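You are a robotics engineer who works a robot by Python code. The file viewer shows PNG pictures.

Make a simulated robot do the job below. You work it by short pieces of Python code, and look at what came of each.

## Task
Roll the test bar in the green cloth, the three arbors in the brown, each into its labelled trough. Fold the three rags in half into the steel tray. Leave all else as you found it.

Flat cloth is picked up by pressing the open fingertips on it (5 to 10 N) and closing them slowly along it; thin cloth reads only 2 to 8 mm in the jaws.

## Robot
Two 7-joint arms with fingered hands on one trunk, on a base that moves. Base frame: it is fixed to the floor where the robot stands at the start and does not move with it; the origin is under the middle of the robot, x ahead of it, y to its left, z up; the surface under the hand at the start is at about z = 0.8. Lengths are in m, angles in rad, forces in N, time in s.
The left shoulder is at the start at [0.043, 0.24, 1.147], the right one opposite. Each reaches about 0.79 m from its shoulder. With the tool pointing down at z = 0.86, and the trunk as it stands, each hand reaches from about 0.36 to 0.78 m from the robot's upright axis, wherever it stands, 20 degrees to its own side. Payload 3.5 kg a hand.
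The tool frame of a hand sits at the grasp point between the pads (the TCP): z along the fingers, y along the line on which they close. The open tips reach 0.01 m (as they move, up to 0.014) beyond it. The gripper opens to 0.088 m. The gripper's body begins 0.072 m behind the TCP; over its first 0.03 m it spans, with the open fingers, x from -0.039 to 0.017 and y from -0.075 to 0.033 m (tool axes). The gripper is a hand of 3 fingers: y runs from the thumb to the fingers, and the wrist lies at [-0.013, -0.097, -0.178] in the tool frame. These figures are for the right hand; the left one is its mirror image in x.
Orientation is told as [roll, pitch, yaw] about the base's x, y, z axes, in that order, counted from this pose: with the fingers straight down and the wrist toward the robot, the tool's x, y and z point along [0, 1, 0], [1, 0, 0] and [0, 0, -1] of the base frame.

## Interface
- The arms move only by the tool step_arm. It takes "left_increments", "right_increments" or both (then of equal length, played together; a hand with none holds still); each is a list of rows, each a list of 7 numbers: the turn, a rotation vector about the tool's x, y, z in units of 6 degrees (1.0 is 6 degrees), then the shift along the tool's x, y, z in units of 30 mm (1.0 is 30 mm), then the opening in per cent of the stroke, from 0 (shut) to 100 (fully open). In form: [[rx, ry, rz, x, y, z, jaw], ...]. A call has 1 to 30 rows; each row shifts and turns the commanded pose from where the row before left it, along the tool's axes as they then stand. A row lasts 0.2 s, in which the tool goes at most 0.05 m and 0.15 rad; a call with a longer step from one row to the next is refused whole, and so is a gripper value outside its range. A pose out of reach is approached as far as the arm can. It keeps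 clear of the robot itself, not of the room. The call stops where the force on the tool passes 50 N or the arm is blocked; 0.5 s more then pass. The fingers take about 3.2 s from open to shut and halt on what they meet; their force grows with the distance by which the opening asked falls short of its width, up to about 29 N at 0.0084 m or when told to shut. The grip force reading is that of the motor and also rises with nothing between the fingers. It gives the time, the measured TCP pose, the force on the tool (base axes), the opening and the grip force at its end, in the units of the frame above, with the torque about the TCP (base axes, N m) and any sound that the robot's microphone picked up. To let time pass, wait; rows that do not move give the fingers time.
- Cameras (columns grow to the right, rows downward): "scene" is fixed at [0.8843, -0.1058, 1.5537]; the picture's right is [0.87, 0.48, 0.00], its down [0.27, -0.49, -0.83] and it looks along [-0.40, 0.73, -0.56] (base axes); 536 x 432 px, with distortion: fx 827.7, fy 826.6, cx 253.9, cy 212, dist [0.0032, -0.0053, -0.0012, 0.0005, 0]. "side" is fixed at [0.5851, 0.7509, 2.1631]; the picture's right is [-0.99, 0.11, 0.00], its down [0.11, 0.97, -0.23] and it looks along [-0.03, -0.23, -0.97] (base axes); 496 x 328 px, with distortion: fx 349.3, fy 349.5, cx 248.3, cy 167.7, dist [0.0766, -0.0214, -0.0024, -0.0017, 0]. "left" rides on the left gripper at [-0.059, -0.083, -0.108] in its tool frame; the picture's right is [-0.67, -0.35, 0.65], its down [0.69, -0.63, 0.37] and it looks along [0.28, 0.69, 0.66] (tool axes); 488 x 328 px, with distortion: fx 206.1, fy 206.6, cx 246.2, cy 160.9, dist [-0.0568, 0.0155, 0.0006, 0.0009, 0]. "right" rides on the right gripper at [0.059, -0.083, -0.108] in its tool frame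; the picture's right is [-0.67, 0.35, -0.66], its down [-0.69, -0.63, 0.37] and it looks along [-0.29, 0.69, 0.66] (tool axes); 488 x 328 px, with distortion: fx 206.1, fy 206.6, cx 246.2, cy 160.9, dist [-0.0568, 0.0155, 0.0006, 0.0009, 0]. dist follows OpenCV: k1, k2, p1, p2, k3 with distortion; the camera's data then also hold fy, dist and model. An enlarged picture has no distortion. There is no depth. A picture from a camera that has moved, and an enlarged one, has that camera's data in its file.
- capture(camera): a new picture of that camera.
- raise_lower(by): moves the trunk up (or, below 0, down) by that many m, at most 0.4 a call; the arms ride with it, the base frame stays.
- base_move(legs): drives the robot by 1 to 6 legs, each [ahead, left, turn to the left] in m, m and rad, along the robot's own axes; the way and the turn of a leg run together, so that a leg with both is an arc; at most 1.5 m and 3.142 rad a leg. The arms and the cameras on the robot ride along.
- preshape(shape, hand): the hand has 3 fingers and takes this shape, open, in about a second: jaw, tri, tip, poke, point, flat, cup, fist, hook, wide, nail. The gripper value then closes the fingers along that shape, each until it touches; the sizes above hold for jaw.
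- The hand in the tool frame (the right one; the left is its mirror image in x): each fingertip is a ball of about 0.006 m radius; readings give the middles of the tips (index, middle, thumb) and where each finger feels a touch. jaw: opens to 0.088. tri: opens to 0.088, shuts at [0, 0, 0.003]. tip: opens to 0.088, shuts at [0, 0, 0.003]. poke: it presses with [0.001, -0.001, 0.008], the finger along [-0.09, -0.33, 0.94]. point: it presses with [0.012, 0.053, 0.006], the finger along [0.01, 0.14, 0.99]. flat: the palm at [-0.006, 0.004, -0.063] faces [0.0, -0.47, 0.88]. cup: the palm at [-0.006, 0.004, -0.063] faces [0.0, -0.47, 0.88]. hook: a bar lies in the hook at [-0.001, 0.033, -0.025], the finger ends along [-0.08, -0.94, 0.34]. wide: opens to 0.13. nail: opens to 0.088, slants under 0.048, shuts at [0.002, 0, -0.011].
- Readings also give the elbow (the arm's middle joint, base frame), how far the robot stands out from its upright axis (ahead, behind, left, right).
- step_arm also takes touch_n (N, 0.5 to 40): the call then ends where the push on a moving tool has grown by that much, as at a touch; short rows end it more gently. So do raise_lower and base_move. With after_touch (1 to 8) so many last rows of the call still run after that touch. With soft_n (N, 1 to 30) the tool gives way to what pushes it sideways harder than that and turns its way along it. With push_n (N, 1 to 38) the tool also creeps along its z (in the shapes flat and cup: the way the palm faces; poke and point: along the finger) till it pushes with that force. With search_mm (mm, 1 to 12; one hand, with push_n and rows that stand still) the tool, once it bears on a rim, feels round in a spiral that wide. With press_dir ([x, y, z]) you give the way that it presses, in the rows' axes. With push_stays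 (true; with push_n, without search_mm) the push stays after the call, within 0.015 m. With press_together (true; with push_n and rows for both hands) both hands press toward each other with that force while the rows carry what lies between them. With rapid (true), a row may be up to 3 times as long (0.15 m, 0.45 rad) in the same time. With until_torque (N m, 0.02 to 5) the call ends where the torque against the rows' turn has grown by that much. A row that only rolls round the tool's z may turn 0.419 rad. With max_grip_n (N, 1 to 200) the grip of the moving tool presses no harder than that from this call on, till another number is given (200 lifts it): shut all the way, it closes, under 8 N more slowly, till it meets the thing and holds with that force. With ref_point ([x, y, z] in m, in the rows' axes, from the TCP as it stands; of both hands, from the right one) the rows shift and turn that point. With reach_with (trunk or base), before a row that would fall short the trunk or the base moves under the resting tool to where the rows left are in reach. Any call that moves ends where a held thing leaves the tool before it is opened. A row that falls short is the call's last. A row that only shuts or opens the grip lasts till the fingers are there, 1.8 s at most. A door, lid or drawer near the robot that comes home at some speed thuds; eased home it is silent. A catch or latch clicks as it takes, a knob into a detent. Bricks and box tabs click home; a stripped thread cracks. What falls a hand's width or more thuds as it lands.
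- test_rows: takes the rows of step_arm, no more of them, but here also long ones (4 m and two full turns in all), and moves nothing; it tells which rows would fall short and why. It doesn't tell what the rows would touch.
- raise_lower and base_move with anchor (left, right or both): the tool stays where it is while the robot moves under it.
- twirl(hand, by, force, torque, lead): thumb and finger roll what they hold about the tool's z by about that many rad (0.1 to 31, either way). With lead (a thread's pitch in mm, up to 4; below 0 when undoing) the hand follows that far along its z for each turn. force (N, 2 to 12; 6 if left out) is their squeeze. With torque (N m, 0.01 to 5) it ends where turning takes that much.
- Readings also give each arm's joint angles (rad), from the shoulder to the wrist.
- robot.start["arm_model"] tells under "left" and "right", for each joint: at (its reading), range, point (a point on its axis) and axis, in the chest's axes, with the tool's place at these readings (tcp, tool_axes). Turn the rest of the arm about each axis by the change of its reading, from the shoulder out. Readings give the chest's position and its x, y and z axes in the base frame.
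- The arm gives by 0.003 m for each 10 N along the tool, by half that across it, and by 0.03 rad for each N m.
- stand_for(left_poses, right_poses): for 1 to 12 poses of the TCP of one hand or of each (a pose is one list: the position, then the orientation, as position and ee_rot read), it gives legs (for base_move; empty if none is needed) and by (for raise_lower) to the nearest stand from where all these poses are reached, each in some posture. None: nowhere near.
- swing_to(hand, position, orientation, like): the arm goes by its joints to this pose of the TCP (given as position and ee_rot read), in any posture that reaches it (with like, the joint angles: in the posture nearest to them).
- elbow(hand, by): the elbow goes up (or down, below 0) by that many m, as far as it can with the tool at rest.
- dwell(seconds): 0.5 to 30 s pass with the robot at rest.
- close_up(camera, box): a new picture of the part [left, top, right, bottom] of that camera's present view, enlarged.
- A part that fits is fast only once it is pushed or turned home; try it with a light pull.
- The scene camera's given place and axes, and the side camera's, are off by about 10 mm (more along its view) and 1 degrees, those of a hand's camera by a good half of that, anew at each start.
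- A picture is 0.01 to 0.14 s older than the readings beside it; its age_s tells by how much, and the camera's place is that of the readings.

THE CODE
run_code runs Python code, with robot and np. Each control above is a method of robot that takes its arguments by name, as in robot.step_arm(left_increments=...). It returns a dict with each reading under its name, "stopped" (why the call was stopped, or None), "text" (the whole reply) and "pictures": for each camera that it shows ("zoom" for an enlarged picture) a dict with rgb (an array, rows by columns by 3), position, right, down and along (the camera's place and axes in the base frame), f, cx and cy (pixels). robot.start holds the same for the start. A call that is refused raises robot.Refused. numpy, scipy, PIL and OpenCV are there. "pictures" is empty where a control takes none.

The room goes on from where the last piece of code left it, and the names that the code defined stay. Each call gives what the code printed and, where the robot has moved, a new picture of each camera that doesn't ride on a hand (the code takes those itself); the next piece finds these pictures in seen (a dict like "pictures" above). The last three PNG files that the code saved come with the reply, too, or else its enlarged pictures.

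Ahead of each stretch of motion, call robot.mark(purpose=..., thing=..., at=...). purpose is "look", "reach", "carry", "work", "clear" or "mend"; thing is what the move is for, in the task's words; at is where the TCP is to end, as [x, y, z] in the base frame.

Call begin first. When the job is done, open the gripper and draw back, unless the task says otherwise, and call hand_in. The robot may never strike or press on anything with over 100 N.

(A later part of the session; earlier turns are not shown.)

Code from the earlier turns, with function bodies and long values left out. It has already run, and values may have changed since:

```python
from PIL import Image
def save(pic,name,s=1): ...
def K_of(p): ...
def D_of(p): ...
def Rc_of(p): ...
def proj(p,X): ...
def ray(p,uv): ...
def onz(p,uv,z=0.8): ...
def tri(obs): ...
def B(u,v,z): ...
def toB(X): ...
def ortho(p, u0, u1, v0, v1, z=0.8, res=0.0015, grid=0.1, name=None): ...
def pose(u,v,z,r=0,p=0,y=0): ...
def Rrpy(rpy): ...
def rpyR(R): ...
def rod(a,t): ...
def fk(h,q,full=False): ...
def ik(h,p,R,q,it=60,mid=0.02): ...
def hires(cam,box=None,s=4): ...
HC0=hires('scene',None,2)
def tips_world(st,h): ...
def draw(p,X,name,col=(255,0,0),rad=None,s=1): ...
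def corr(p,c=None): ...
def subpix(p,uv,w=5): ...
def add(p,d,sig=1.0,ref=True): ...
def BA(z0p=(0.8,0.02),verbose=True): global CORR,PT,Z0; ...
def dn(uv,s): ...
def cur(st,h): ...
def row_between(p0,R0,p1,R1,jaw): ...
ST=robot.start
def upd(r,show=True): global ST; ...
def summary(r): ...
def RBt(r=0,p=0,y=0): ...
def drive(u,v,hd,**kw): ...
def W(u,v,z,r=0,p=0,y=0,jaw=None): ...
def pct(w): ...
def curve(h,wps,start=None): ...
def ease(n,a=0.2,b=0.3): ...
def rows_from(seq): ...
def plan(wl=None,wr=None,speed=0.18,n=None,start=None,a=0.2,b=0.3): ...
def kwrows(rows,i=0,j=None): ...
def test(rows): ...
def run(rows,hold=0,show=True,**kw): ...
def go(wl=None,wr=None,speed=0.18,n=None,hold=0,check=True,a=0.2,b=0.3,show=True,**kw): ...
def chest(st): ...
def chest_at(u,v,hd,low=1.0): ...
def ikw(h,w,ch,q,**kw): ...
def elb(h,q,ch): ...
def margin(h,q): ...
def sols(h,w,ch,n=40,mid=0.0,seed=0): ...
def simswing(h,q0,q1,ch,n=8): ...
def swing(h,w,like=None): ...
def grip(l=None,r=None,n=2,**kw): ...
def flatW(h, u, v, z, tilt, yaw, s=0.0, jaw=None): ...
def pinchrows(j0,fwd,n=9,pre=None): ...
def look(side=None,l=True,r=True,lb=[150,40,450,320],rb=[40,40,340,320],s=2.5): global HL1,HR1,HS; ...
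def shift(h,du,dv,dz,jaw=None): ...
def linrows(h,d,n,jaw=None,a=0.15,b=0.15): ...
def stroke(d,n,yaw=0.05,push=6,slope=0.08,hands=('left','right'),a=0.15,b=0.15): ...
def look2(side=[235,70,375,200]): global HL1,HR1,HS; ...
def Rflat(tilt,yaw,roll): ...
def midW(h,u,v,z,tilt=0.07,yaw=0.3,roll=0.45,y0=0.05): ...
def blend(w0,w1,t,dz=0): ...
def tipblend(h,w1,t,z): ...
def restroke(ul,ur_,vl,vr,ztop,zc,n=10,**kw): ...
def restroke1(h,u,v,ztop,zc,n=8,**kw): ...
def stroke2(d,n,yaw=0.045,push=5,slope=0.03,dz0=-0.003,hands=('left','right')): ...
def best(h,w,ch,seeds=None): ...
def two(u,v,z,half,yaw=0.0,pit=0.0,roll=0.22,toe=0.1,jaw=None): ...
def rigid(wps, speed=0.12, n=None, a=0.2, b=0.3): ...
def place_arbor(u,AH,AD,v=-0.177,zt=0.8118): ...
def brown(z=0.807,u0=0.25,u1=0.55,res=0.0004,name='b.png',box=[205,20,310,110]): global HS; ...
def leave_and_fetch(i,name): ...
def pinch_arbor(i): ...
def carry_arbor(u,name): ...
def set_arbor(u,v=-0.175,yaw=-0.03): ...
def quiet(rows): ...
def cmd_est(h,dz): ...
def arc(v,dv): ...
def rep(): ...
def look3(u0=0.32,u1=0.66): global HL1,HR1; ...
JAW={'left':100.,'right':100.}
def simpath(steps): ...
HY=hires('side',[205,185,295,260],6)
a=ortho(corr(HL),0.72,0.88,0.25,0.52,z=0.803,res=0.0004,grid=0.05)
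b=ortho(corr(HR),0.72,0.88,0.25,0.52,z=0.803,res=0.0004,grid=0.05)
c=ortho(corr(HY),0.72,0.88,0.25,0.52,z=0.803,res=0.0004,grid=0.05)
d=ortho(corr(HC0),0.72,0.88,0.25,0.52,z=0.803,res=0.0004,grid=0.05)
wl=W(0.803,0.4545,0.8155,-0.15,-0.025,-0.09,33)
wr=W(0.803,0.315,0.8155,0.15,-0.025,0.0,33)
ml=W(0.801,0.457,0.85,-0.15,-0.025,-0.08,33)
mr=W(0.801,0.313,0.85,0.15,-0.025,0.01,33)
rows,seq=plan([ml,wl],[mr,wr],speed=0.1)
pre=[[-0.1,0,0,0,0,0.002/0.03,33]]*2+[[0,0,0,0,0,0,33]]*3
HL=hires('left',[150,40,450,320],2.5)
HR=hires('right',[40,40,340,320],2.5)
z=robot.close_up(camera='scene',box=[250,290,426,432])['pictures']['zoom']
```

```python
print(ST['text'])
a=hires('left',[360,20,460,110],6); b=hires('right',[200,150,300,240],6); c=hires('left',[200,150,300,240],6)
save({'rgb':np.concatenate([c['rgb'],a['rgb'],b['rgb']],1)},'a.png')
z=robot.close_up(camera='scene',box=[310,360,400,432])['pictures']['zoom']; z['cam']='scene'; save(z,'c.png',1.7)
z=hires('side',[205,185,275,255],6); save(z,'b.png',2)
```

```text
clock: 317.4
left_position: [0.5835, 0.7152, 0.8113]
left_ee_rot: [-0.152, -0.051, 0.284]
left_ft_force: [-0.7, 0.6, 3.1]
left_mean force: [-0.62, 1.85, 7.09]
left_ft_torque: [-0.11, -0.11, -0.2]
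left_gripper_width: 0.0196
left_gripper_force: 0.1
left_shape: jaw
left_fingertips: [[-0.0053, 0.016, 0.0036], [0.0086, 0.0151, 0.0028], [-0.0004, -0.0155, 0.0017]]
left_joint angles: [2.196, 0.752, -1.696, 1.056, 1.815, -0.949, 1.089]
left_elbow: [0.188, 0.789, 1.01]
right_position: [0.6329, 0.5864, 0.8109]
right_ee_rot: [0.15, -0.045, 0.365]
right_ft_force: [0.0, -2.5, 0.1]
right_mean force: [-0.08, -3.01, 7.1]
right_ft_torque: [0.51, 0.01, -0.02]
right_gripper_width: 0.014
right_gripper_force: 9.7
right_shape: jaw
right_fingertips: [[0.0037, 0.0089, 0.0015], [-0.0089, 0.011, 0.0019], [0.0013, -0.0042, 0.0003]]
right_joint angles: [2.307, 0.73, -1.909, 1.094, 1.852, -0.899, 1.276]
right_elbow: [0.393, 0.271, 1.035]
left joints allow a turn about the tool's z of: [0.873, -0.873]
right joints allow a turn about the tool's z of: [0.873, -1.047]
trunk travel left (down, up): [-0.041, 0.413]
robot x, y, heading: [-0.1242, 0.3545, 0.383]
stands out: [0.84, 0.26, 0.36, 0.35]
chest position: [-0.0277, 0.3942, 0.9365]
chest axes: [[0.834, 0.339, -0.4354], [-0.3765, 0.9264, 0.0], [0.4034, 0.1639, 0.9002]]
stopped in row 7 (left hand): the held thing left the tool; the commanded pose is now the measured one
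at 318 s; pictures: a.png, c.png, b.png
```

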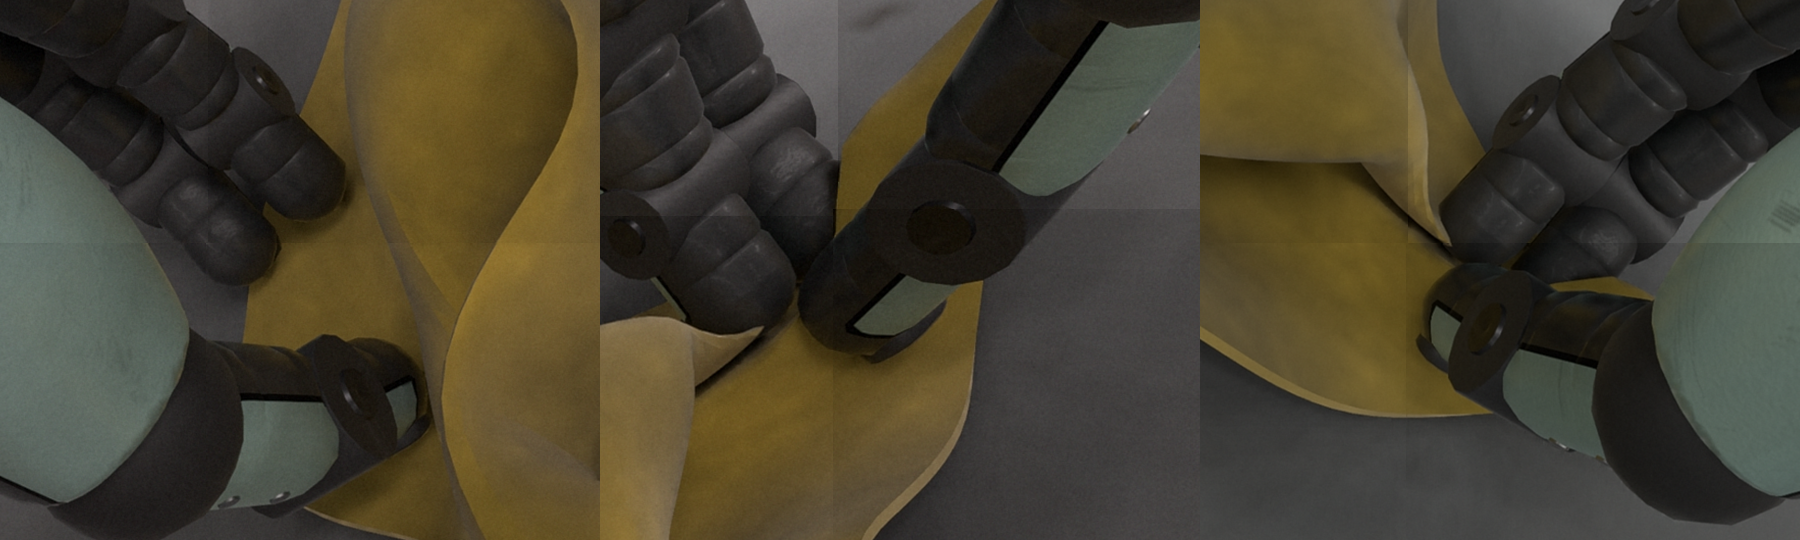

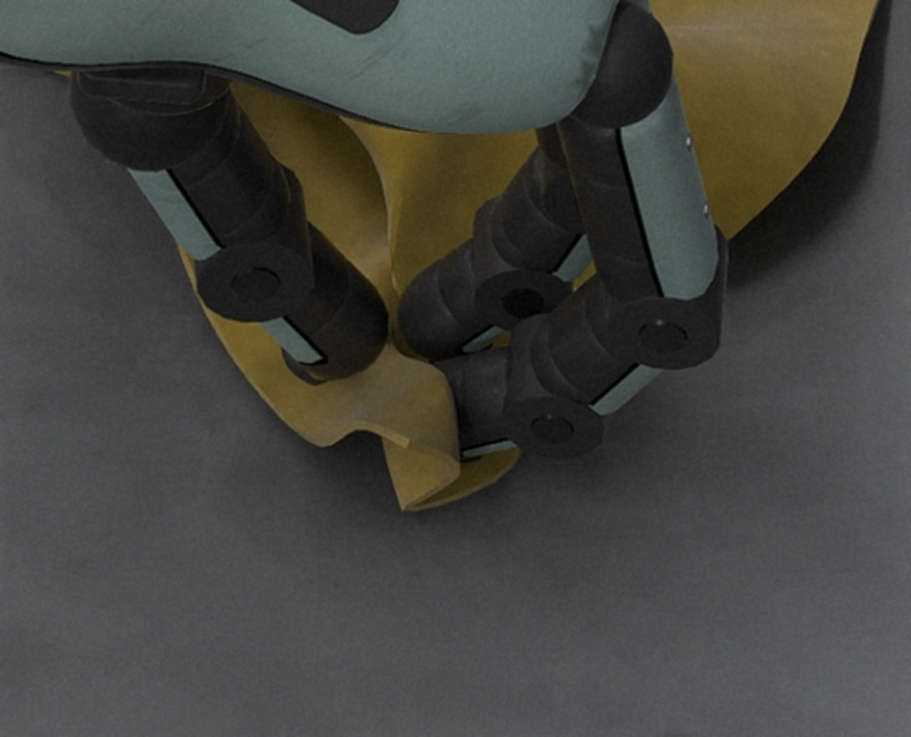

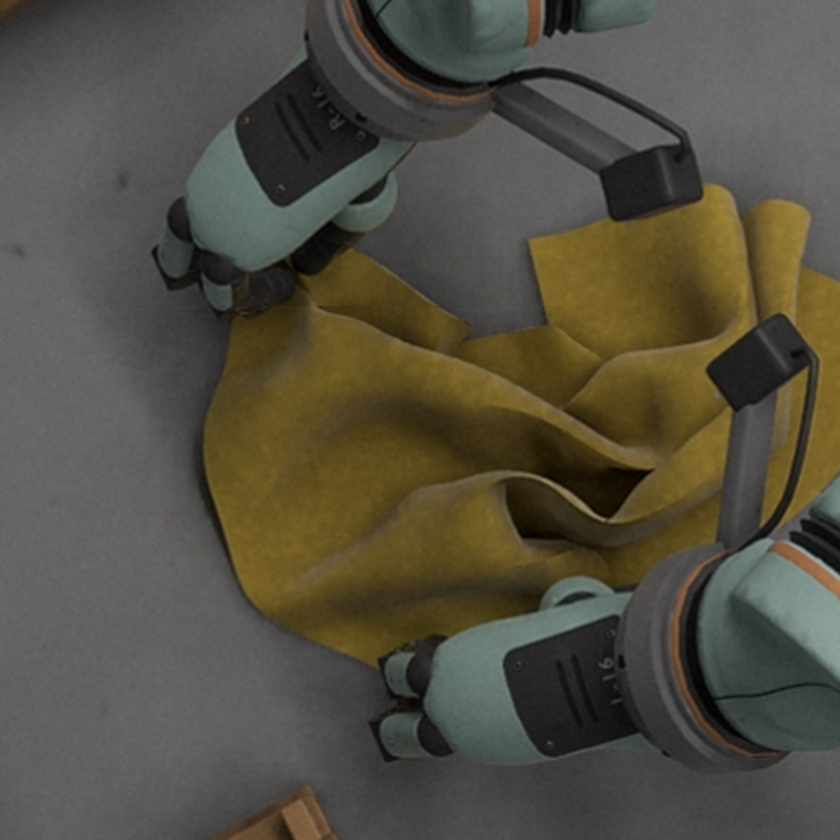

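```python
robot.mark(purpose='mend',thing='yellow rag',at=B(0.808,0.455,0.811).tolist())
JAW['left']=22; JAW['right']=20
rl=[[-0.1,0,0,0,-0.002/0.03,-0.0003/0.03,j] for j in (28,33,37)]+[[0,0,0,0,0,0,37]]
r=run({'left':rl})
print(toB(tips_world(ST,'left')).round(4))
pre=[[0,0,0,0,0,0.001/0.03,37]]*2+[[0,0,0,0,0,0,37]]*4
L=pinchrows(37,0.013,n=9,pre=pre)
Rr=[[0,0,0,0,0,0,j] for j in [16]*6+[12,8,4]]+[[0,0,0,0,0,0,0.]]*(len(L)-9)
r=run({'left':L,'right':Rr},push_n=8)
for h in JAW: print(h,toB(tips_world(ST,h)).round(4))
a=hires('left',[360,20,460,110],6); b=hires('right',[200,150,300,240],6); c=hires('left',[200,150,300,240],6)
save({'rgb':np.concatenate([c['rgb'],a['rgb'],b['rgb']],1)},'a.png')
z=robot.close_up(camera='scene',box=[250,290,426,432])['pictures']['zoom']; z['cam']='scene'; save(z,'c.png',1.7)
```

```text
t=318.9 stopped: None
  left pos [0.7968 0.456  0.8125] rpy [-0.15  -0.073 -0.083] F [ 3.2 -0.1  4.9] T [-0.2   0.43 -0.17] w 0.0373 gf 0.2 q [ 2.21  0.78 -1.72  1.13  1.75 -0.92  1.16]
  right pos [0.8027 0.3168 0.8113] rpy [ 0.15  -0.047 -0.006] F [-0.6 -2.4  3.2] T [ 0.41 -0.2  -0.01] w 0.009 gf 0.8 q [ 2.31  0.73 -1.91  1.09  1.85 -0.9   1.27]
  base [0.0128 0.3754] 0.012 chest [0.1167 0.3775 0.9366] pitch 0.45 [-0.041, 0.413]
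  > left joints allow a turn about the tool's z of: [1.047, -1.047]
[[0.8184 0.4486 0.8123]
 [0.821  0.4631 0.8098]
 [0.7697 0.4572 0.8091]]
t=323.0 stopped: None
  left pos [0.8096 0.4543 0.811 ] rpy [-0.148 -0.086 -0.085] F [ 0.8  0.4 10.1] T [-0.05 -0.02 -0.02] w 0.0 gf 29.1 q [ 2.18  0.74 -1.69  1.04  1.77 -0.92  1.09]
  right pos [0.8021 0.3171 0.811 ] rpy [ 0.154 -0.049 -0.008] F [ 0.6 -3.6  7.7] T [ 0.51 -0.08  0.12] w 0.0034 gf 29.0 q [ 2.3   0.73 -1.91  1.09  1.85 -0.9   1.27]
  base [0.0128 0.3755] 0.012 chest [0.1153 0.3774 0.9371] pitch 0.448 [-0.041, 0.413]
  > left joints allow a turn about the tool's z of: [0.873, -0.873]
  > right joints allow a turn about the tool's z of: [0.873, -1.047]
left [[0.8134 0.4477 0.8082]
 [0.8078 0.4631 0.8084]
 [0.8103 0.4546 0.8076]]
right [[0.804  0.3225 0.8098]
 [0.8086 0.3121 0.8083]
 [0.7958 0.3182 0.8096]]
at 325 s; pictures: scene, side, a.png, c.png
```

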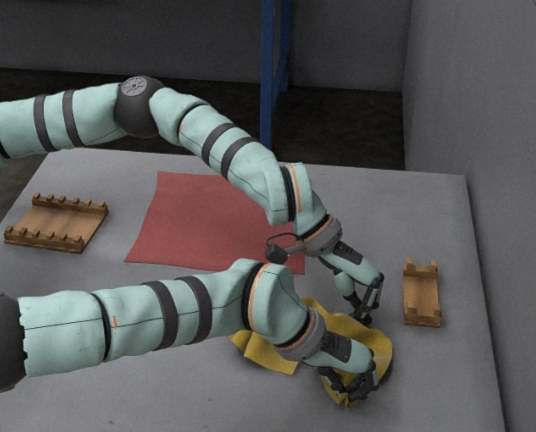

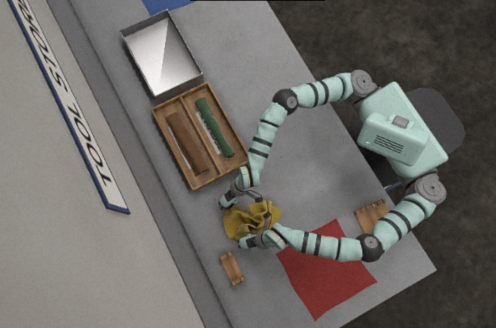

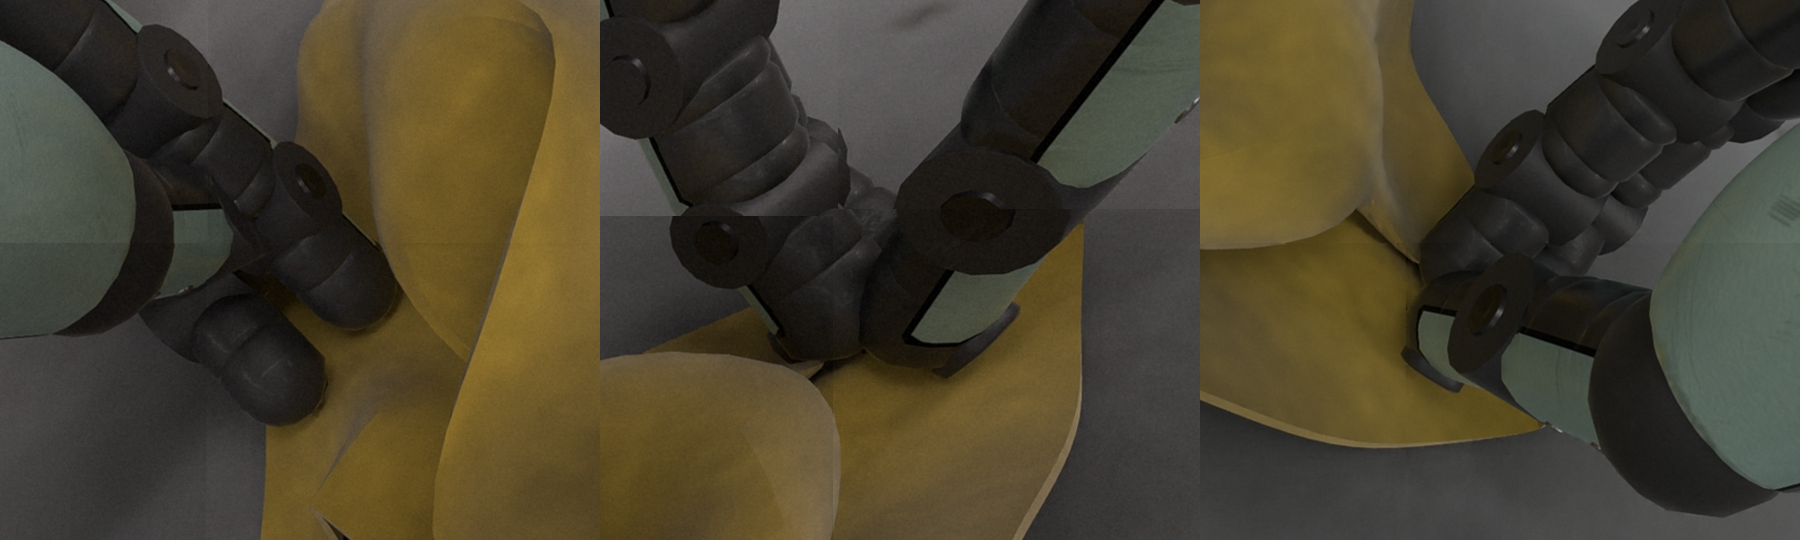

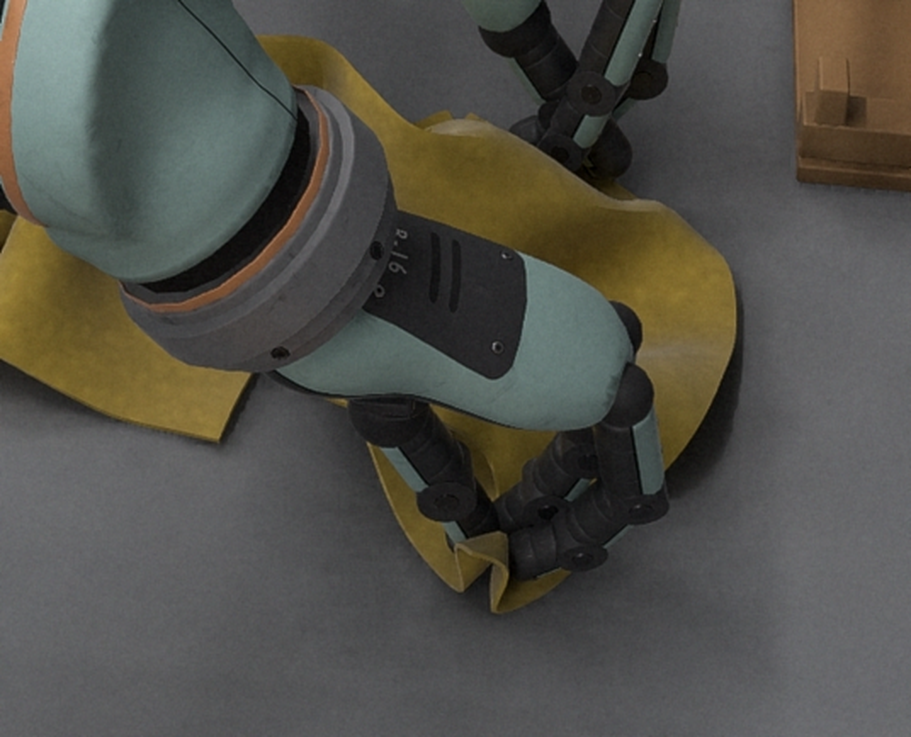

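```python
rows,seq=plan([shift('left',0,0.0,0.008,5),W(0.80,0.47,0.85,-0.1,-0.04,-0.1,40)],None,speed=0.08,start={'left':cmd_est('left',-0.003)})
if test(rows): r=run(rows,hold=2)
HL=hires('left',[150,40,450,320],3); HR=hires('right',[0,0,300,280],3)
save({'rgb':np.concatenate([HL['rgb'],HR['rgb']],1)},'a.png')
HY2=hires('side',[205,185,295,260],6); HC=hires('scene',[250,280,426,432],4)
ims=[ortho(corr(p),0.73,0.88,0.36,0.52,z=0.803,res=0.0003,grid=0.02) for p in (HL,HY2,HC)]
Image.fromarray(np.concatenate(ims,1)).save('b.png')
```

```text
5 rows: ['every row is in reach']
t=330.1 stopped: None
  left pos [0.802  0.4698 0.8458] rpy [-0.105 -0.031 -0.095] F [-1.6  0.3 -1.8] T [-0.25 -0.23  0.06] w 0.0346 gf 0.1 q [ 2.23  0.77 -1.65  1.02  1.88 -1.08  1.03]
  right pos [0.8027 0.3171 0.8109] rpy [ 0.154 -0.047 -0.006] F [-1.1 -3.9  7.9] T [ 0.5  -0.06  0.1 ] w 0.0034 gf 29.5 q [ 2.3   0.73 -1.91  1.09  1.85 -0.9   1.28]
  base [0.0128 0.3754] 0.012 chest [0.1167 0.3775 0.9367] pitch 0.45 [-0.042, 0.413]
  > left joints allow a turn about the tool's z of: [0.873, -0.873]
at 330 s; pictures: scene, side, a.png, b.png
```

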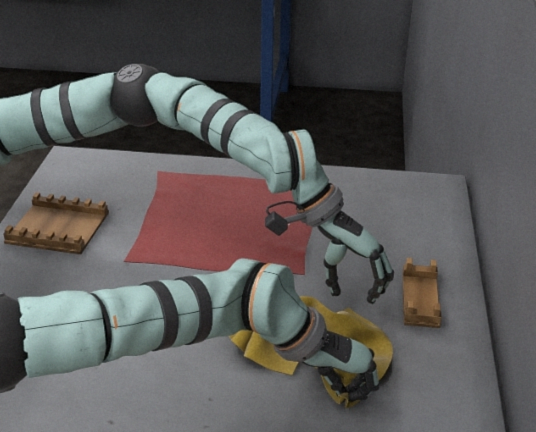

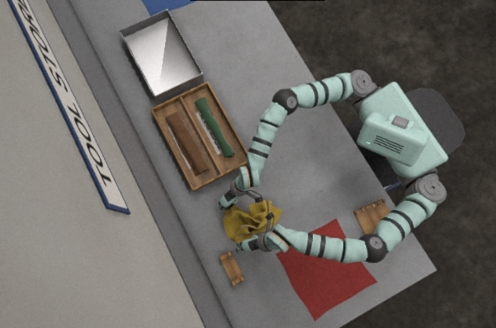

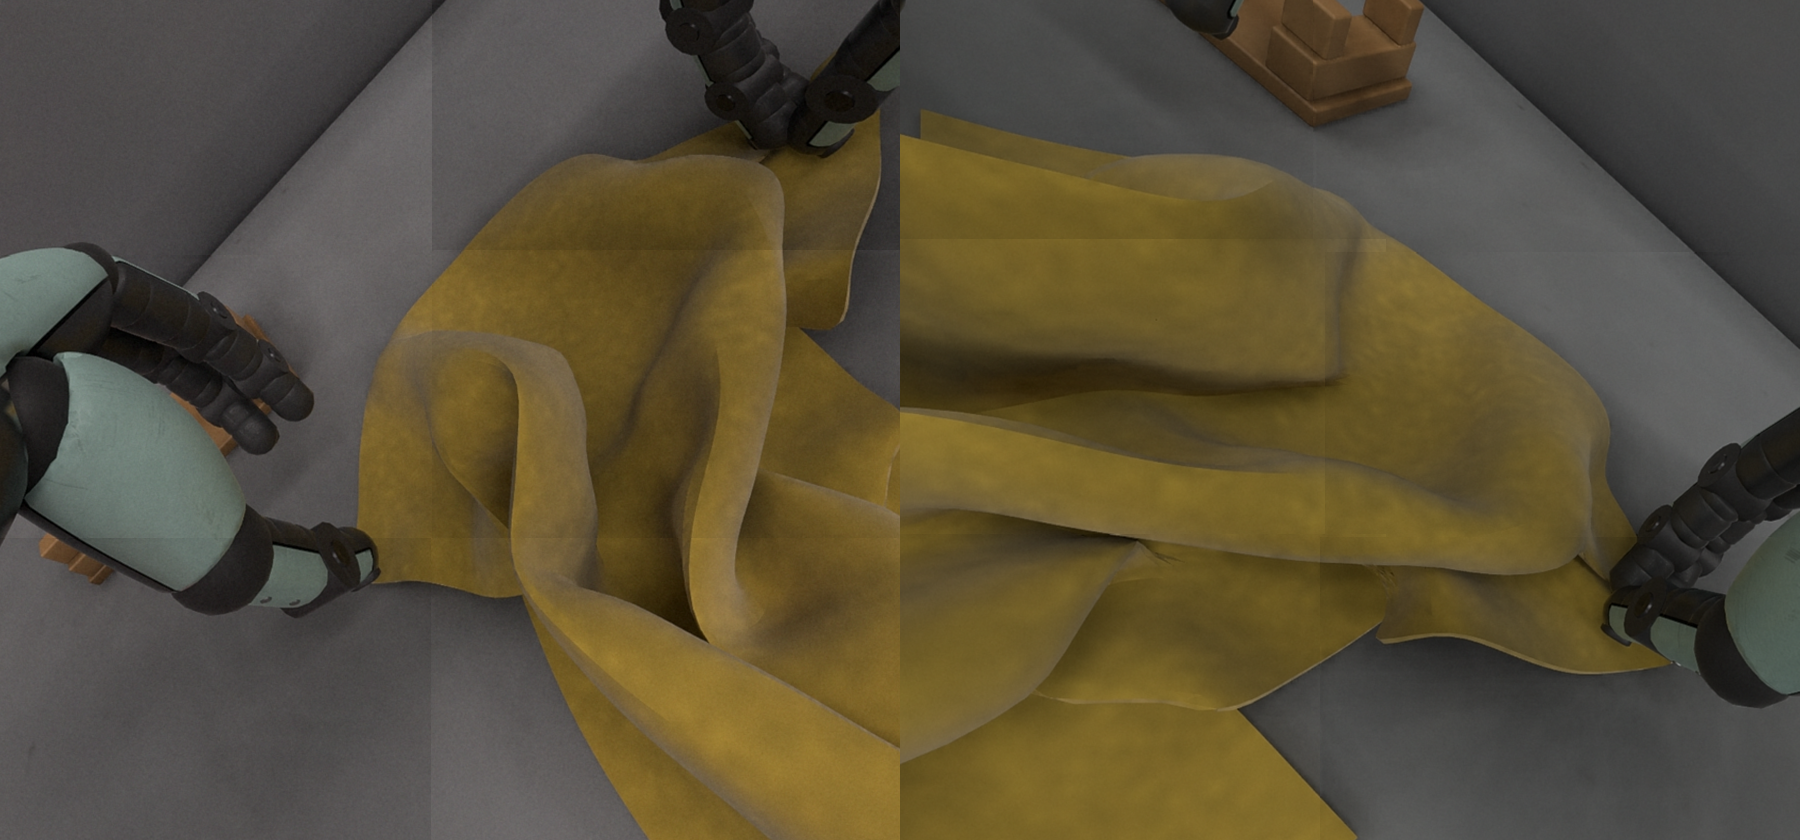

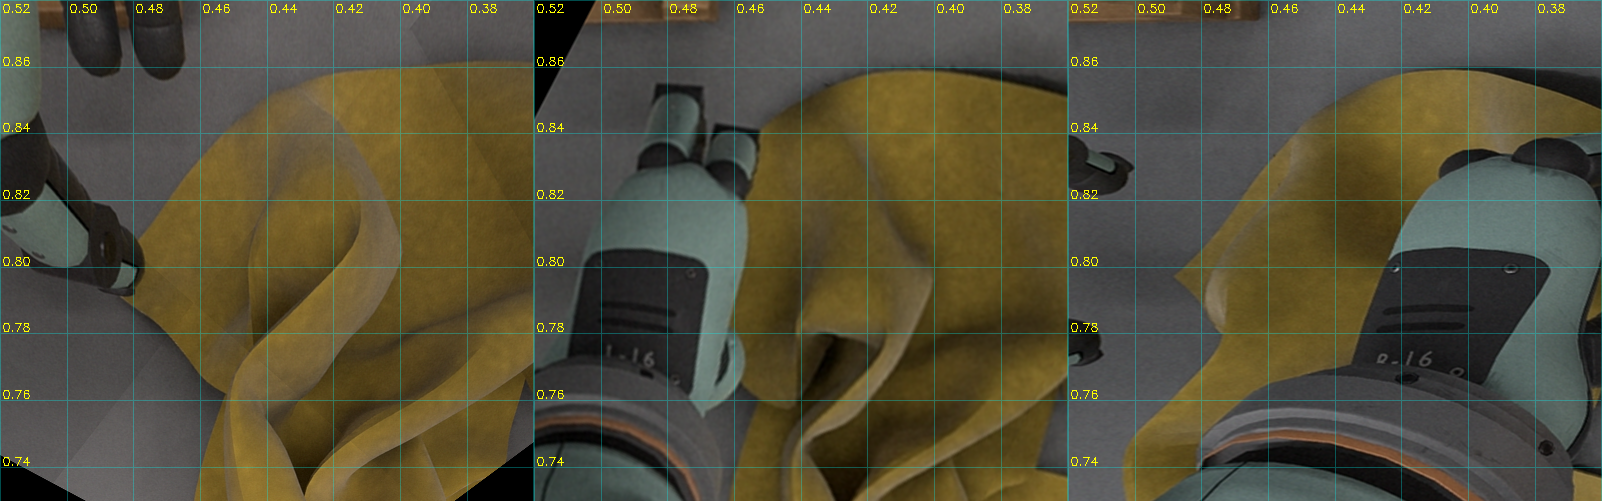

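```python
robot.mark(purpose='work',thing='yellow rag',at=B(0.797,0.245,0.826).tolist())
rows,seq=plan(None,[shift('right',0,-0.004,0.01),W(0.797,0.245,0.826,0.1,-0.06,0.35,0)],speed=0.08,start={'right':cmd_est('right',-0.003)})
if test(rows): r=run(rows,hold=2)
HL=hires('left',[150,0,488,328],2.5); HR=hires('right',[0,0,338,328],2.5)
save({'rgb':np.concatenate([HL['rgb'],HR['rgb']],1)},'a.png')
HY2=hires('side',[195,170,295,260],6); HC=hires('scene',[220,280,426,432],4)
ims=[ortho(corr(p),0.66,0.88,0.2,0.52,z=0.803,res=0.0005,grid=0.02) for p in (HL,HR,HY2,HC)]
Image.fromarray(np.concatenate([np.concatenate(ims[:2],1),np.concatenate(ims[2:],1)],0)).save('b.png')
```

```text
13 rows: ['every row is in reach']
t=333.2 stopped: None
  left pos [0.8026 0.4695 0.8451] rpy [-0.103 -0.031 -0.095] F [-0.9  0.5 -1. ] T [-0.14 -0.16 -0.09] w 0.0344 gf 0.1 q [ 2.24  0.77 -1.65  1.02  1.88 -1.08  1.03]
  right pos [0.7977 0.2453 0.825 ] rpy [ 0.098 -0.059  0.353] F [-0.6 -1.5 -1.3] T [ 0.39 -0.11  0.01] w 0.0029 gf 28.8 q [ 2.17  0.96 -1.67  1.13  2.02 -0.91  0.59]
  base [0.0128 0.3754] 0.012 chest [0.1182 0.3772 0.9365] pitch 0.452 [-0.042, 0.413]
  > right joints allow a turn about the tool's z of: [1.396, -0.698]
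at 333 s; pictures: scene, side, a.png, b.png
```

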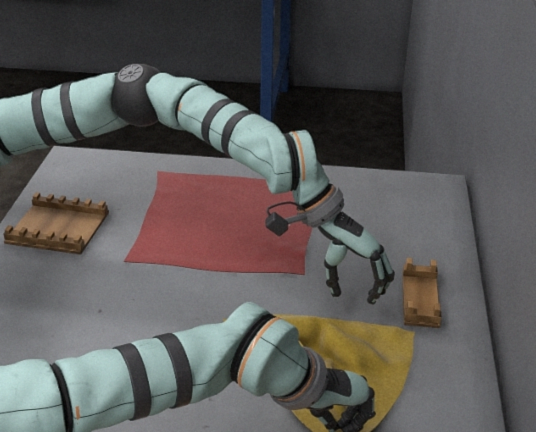

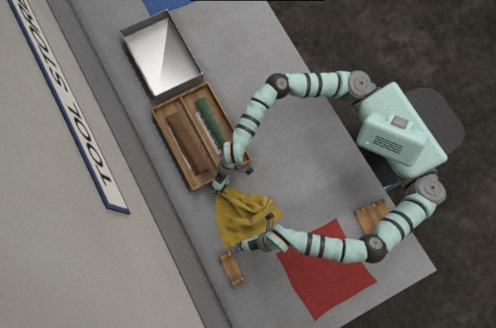

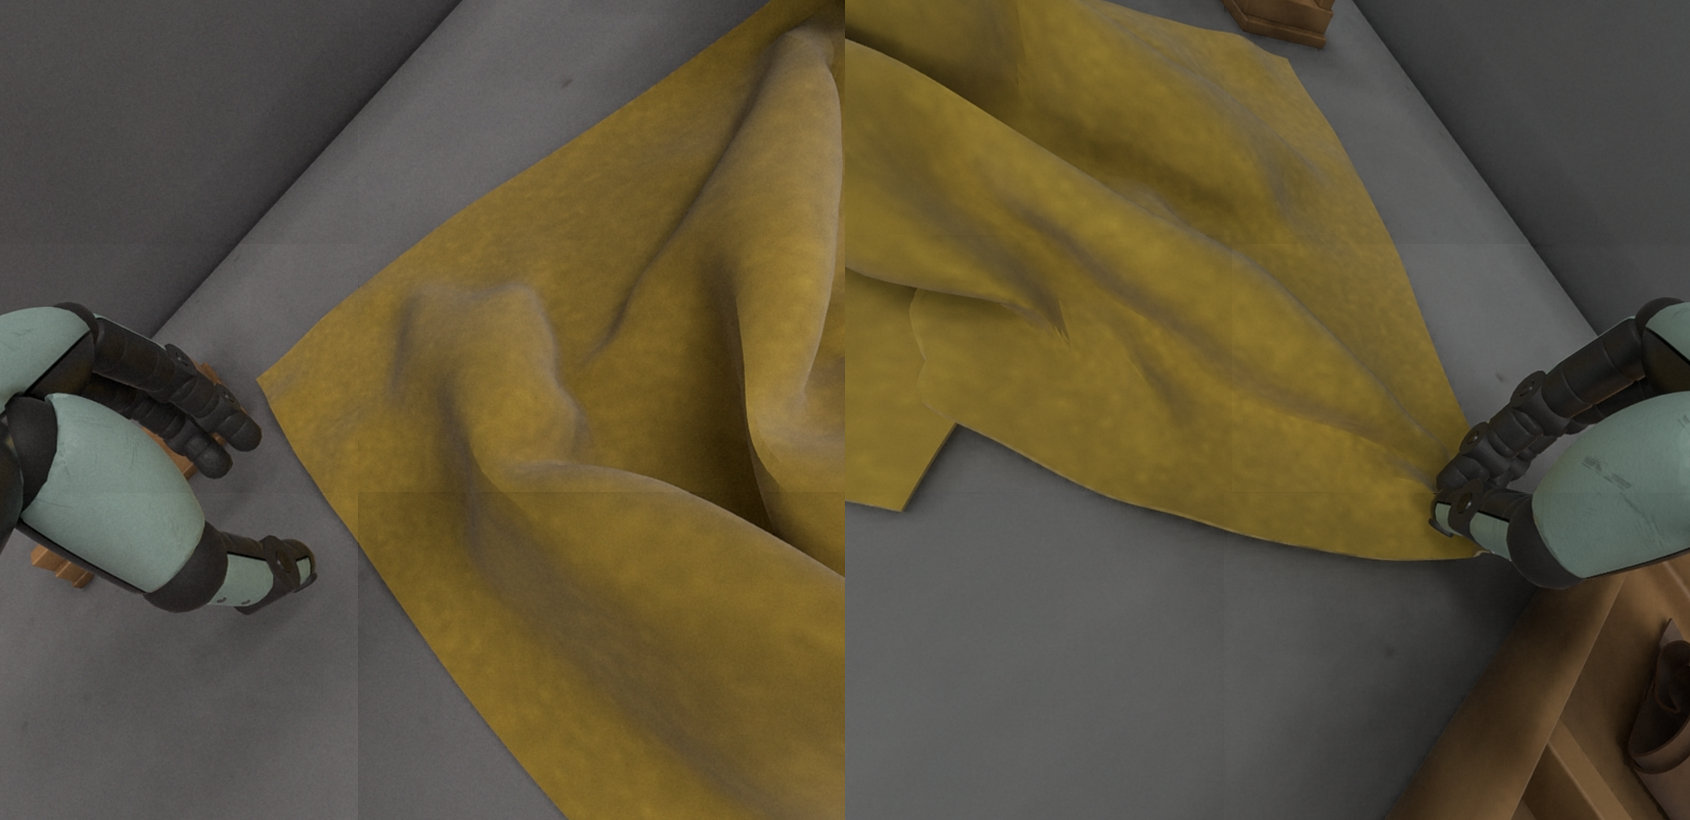

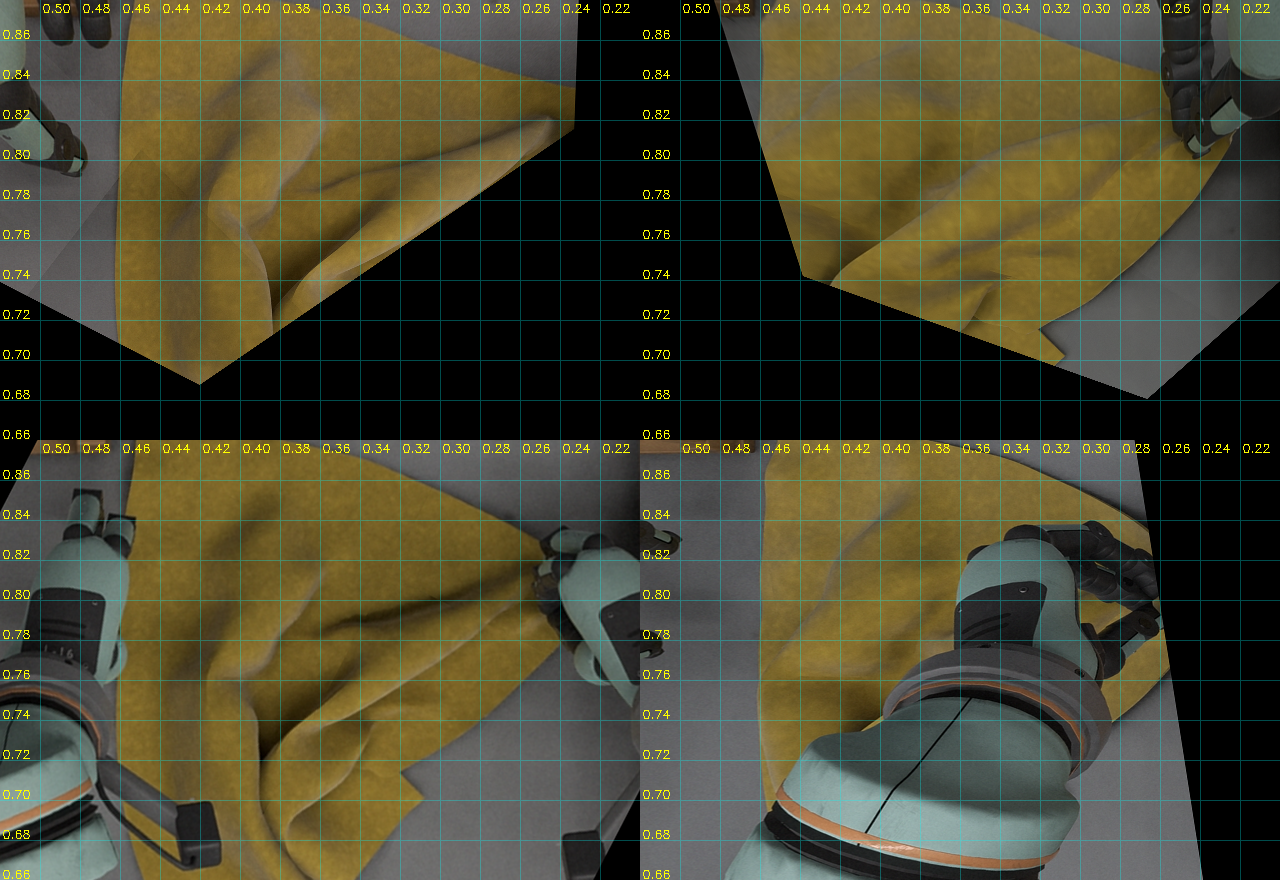

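```python
HC=hires('scene',[200,270,450,432],4)
ims=[ortho(corr(p),0.56,0.94,0.18,0.58,z=0.803,res=0.0005,grid=0.05) for p in (HY2,HC)]
Image.fromarray(np.concatenate(ims,1)).save('b.png')
save(HY2,'a.png',2)
```

```text
at 333 s; pictures: b.png, a.png
```

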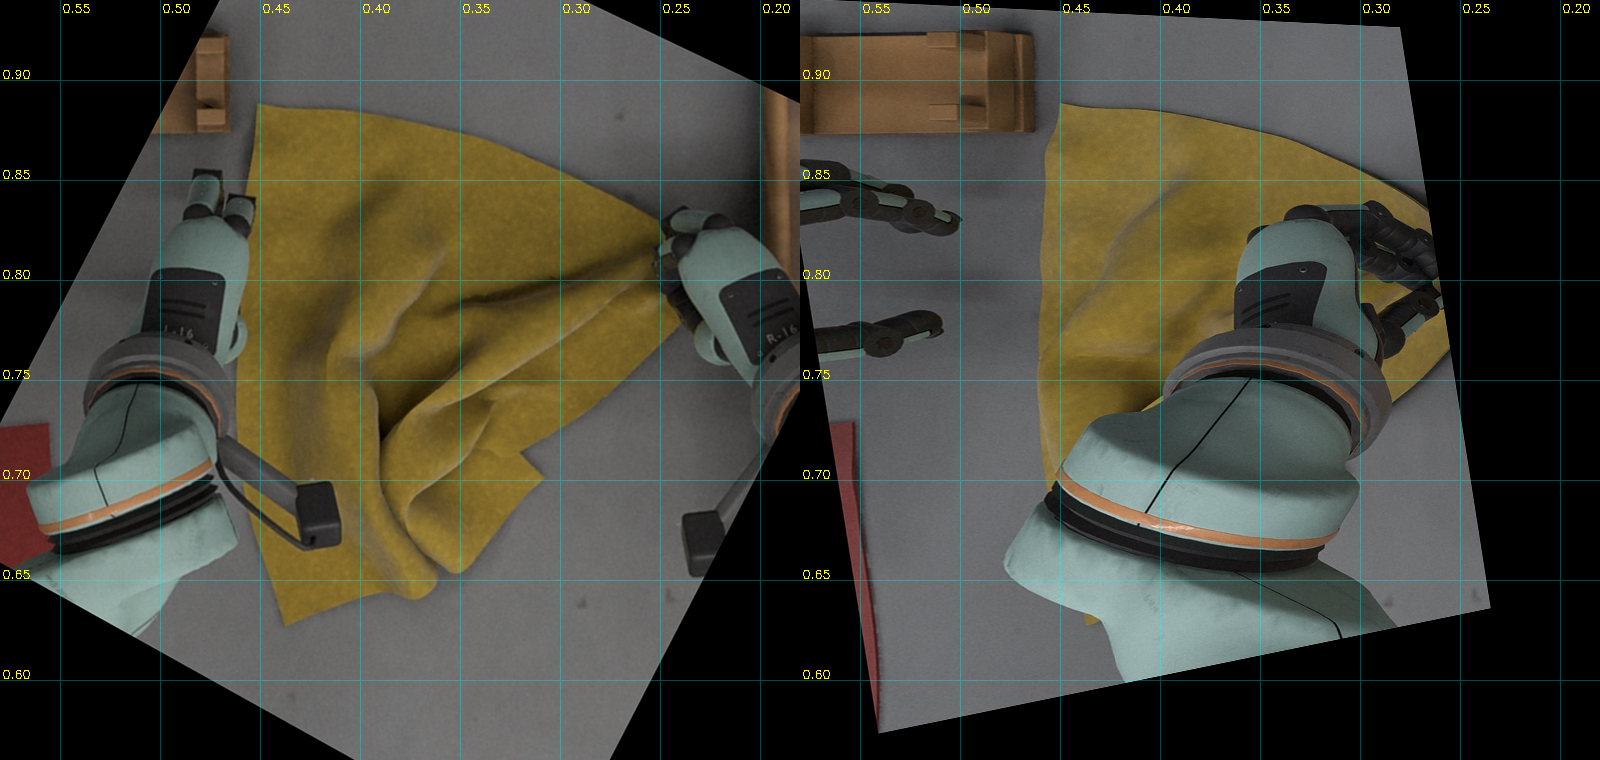

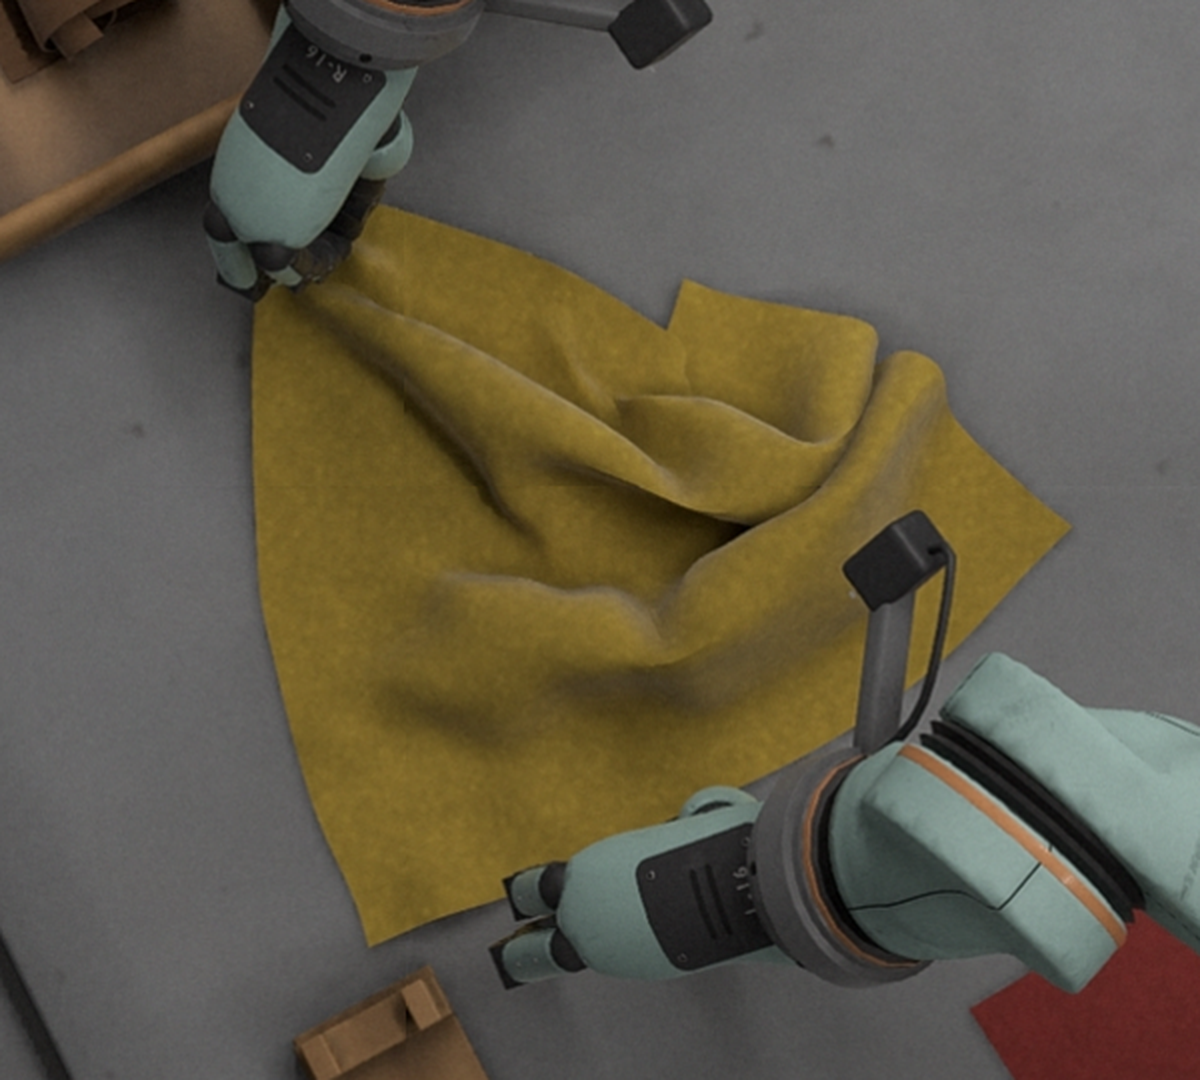

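```python
for u in (0.835,0.84,0.845,0.85):
    wl=W(u,0.432,0.8135,0,-0.04,-0.05,42); ml=W(u-0.008,0.438,0.84,-0.02,-0.05,-0.06,42)
    rows,seq=plan([ml,wl],None,speed=0.08)
    q,e=ikw('left',wl,chest(ST),np.array(ST['left_joint angles']),it=80)
    print(u,quiet(rows),q.round(2),round(e,4))
```

```text
0.835 every row is in reach [ 2.16  0.45 -1.59  0.58  1.81 -1.14  0.94] 0.0
0.84 every row is in reach [ 2.16  0.41 -1.57  0.48  1.83 -1.14  0.88] 0.0
0.845 every row is in reach [ 2.15  0.33 -1.52  0.33  1.84 -1.15  0.78] 0.0002
0.85 left hand would fall short: row 7, 9 (row 7: the arm is stretched; short by 0.007 m and 0.0 rad; no clear posture reaches the last pose from here; it does with the base 0.1 m ahead and 0.0 to the left; it does with the tool turned by [0.157, -0.489, 0.0] rad about the base axes; with reach_with the robot looks for a place from which the rows are in reach) [ 2.12  0.25 -1.13  0.16  1.52 -1.18  0.68] 0.0035
at 333 s; pictures: scene, side
```

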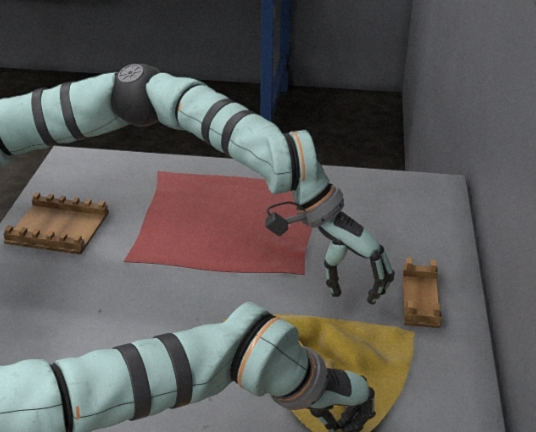

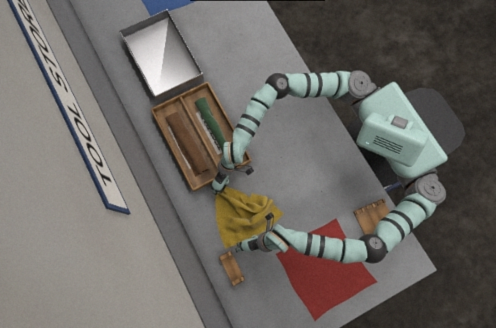

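```python
robot.mark(purpose='reach',thing='yellow rag',at=B(0.84,0.432,0.8135).tolist())
wl=W(0.84,0.432,0.8145,0,-0.025,-0.05,42); ml=W(0.83,0.44,0.84,-0.02,-0.04,-0.06,42)
rows,seq=plan([ml,wl],None,speed=0.08)
if test(rows):
    r=run(rows,hold=1); print(toB(tips_world(ST,'left')).round(4))
    c0=hires('left',[170,130,320,260],4)
    pre=[[-0.1,0,0,0,0,0.002/0.03,42]]*2+[[0,0,0,0,0,0,42]]*4
    r=run({'left':pinchrows(42,-0.004,n=10,pre=pre)},push_n=8)
    print(toB(tips_world(ST,'left')).round(4))
    c=hires('left',[170,130,320,260],4)
    save({'rgb':np.concatenate([c0['rgb'],c['rgb']],1)},'a.png')
    z=robot.close_up(camera='scene',box=[300,270,440,383])['pictures']['zoom']; z['cam']='scene'; save(z,'c.png',1.7)
```

```text
8 rows: ['every row is in reach']
t=335.5 stopped: None
  left pos [0.8429 0.4307 0.8142] rpy [ 0.003 -0.025 -0.053] F [-1.  -1.  -1.1] T [ 0.05 -0.09  0.22] w 0.0349 gf 0.1 q [ 2.17  0.33 -1.59  0.33  1.92 -1.16  0.79]
  right pos [0.7978 0.2449 0.8247] rpy [ 0.099 -0.058  0.352] F [-0.5 -0.8 -1.3] T [ 0.26 -0.06 -0.01] w 0.0029 gf 29.2 q [ 2.17  0.96 -1.67  1.13  2.02 -0.91  0.59]
  base [0.0128 0.3754] 0.012 chest [0.1184 0.3768 0.9365] pitch 0.452 [-0.042, 0.413]
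  > left joints allow a turn about the tool's z of: [0.175, 0.0]
[[0.8659 0.4242 0.811 ]
 [0.8694 0.4384 0.8101]
 [0.8176 0.4333 0.8105]]
t=341.4 stopped: None
  left pos [0.8368 0.4321 0.809 ] rpy [-0.    -0.054 -0.05 ] F [1.6 1.5 7.6] T [-0.13  0.06  0.11] w 0.0056 gf 29.3 q [ 2.17  0.45 -1.65  0.6   1.83 -1.1   0.95]
  right pos [0.7969 0.2453 0.8255] rpy [ 0.098 -0.059  0.352] F [-1.8 -3.  -1.5] T [ 0.49 -0.31 -0.01] w 0.0029 gf 28.6 q [ 2.17  0.96 -1.66  1.13  2.02 -0.91  0.58]
  base [0.0128 0.3754] 0.012 chest [0.1167 0.3772 0.9367] pitch 0.45 [-0.042, 0.413]
  > left joints allow a turn about the tool's z of: [0.349, -0.349]
[[0.8444 0.4263 0.8073]
 [0.8434 0.4395 0.8074]
 [0.8346 0.4314 0.8092]]
at 341 s; pictures: scene, side, a.png, c.png
```

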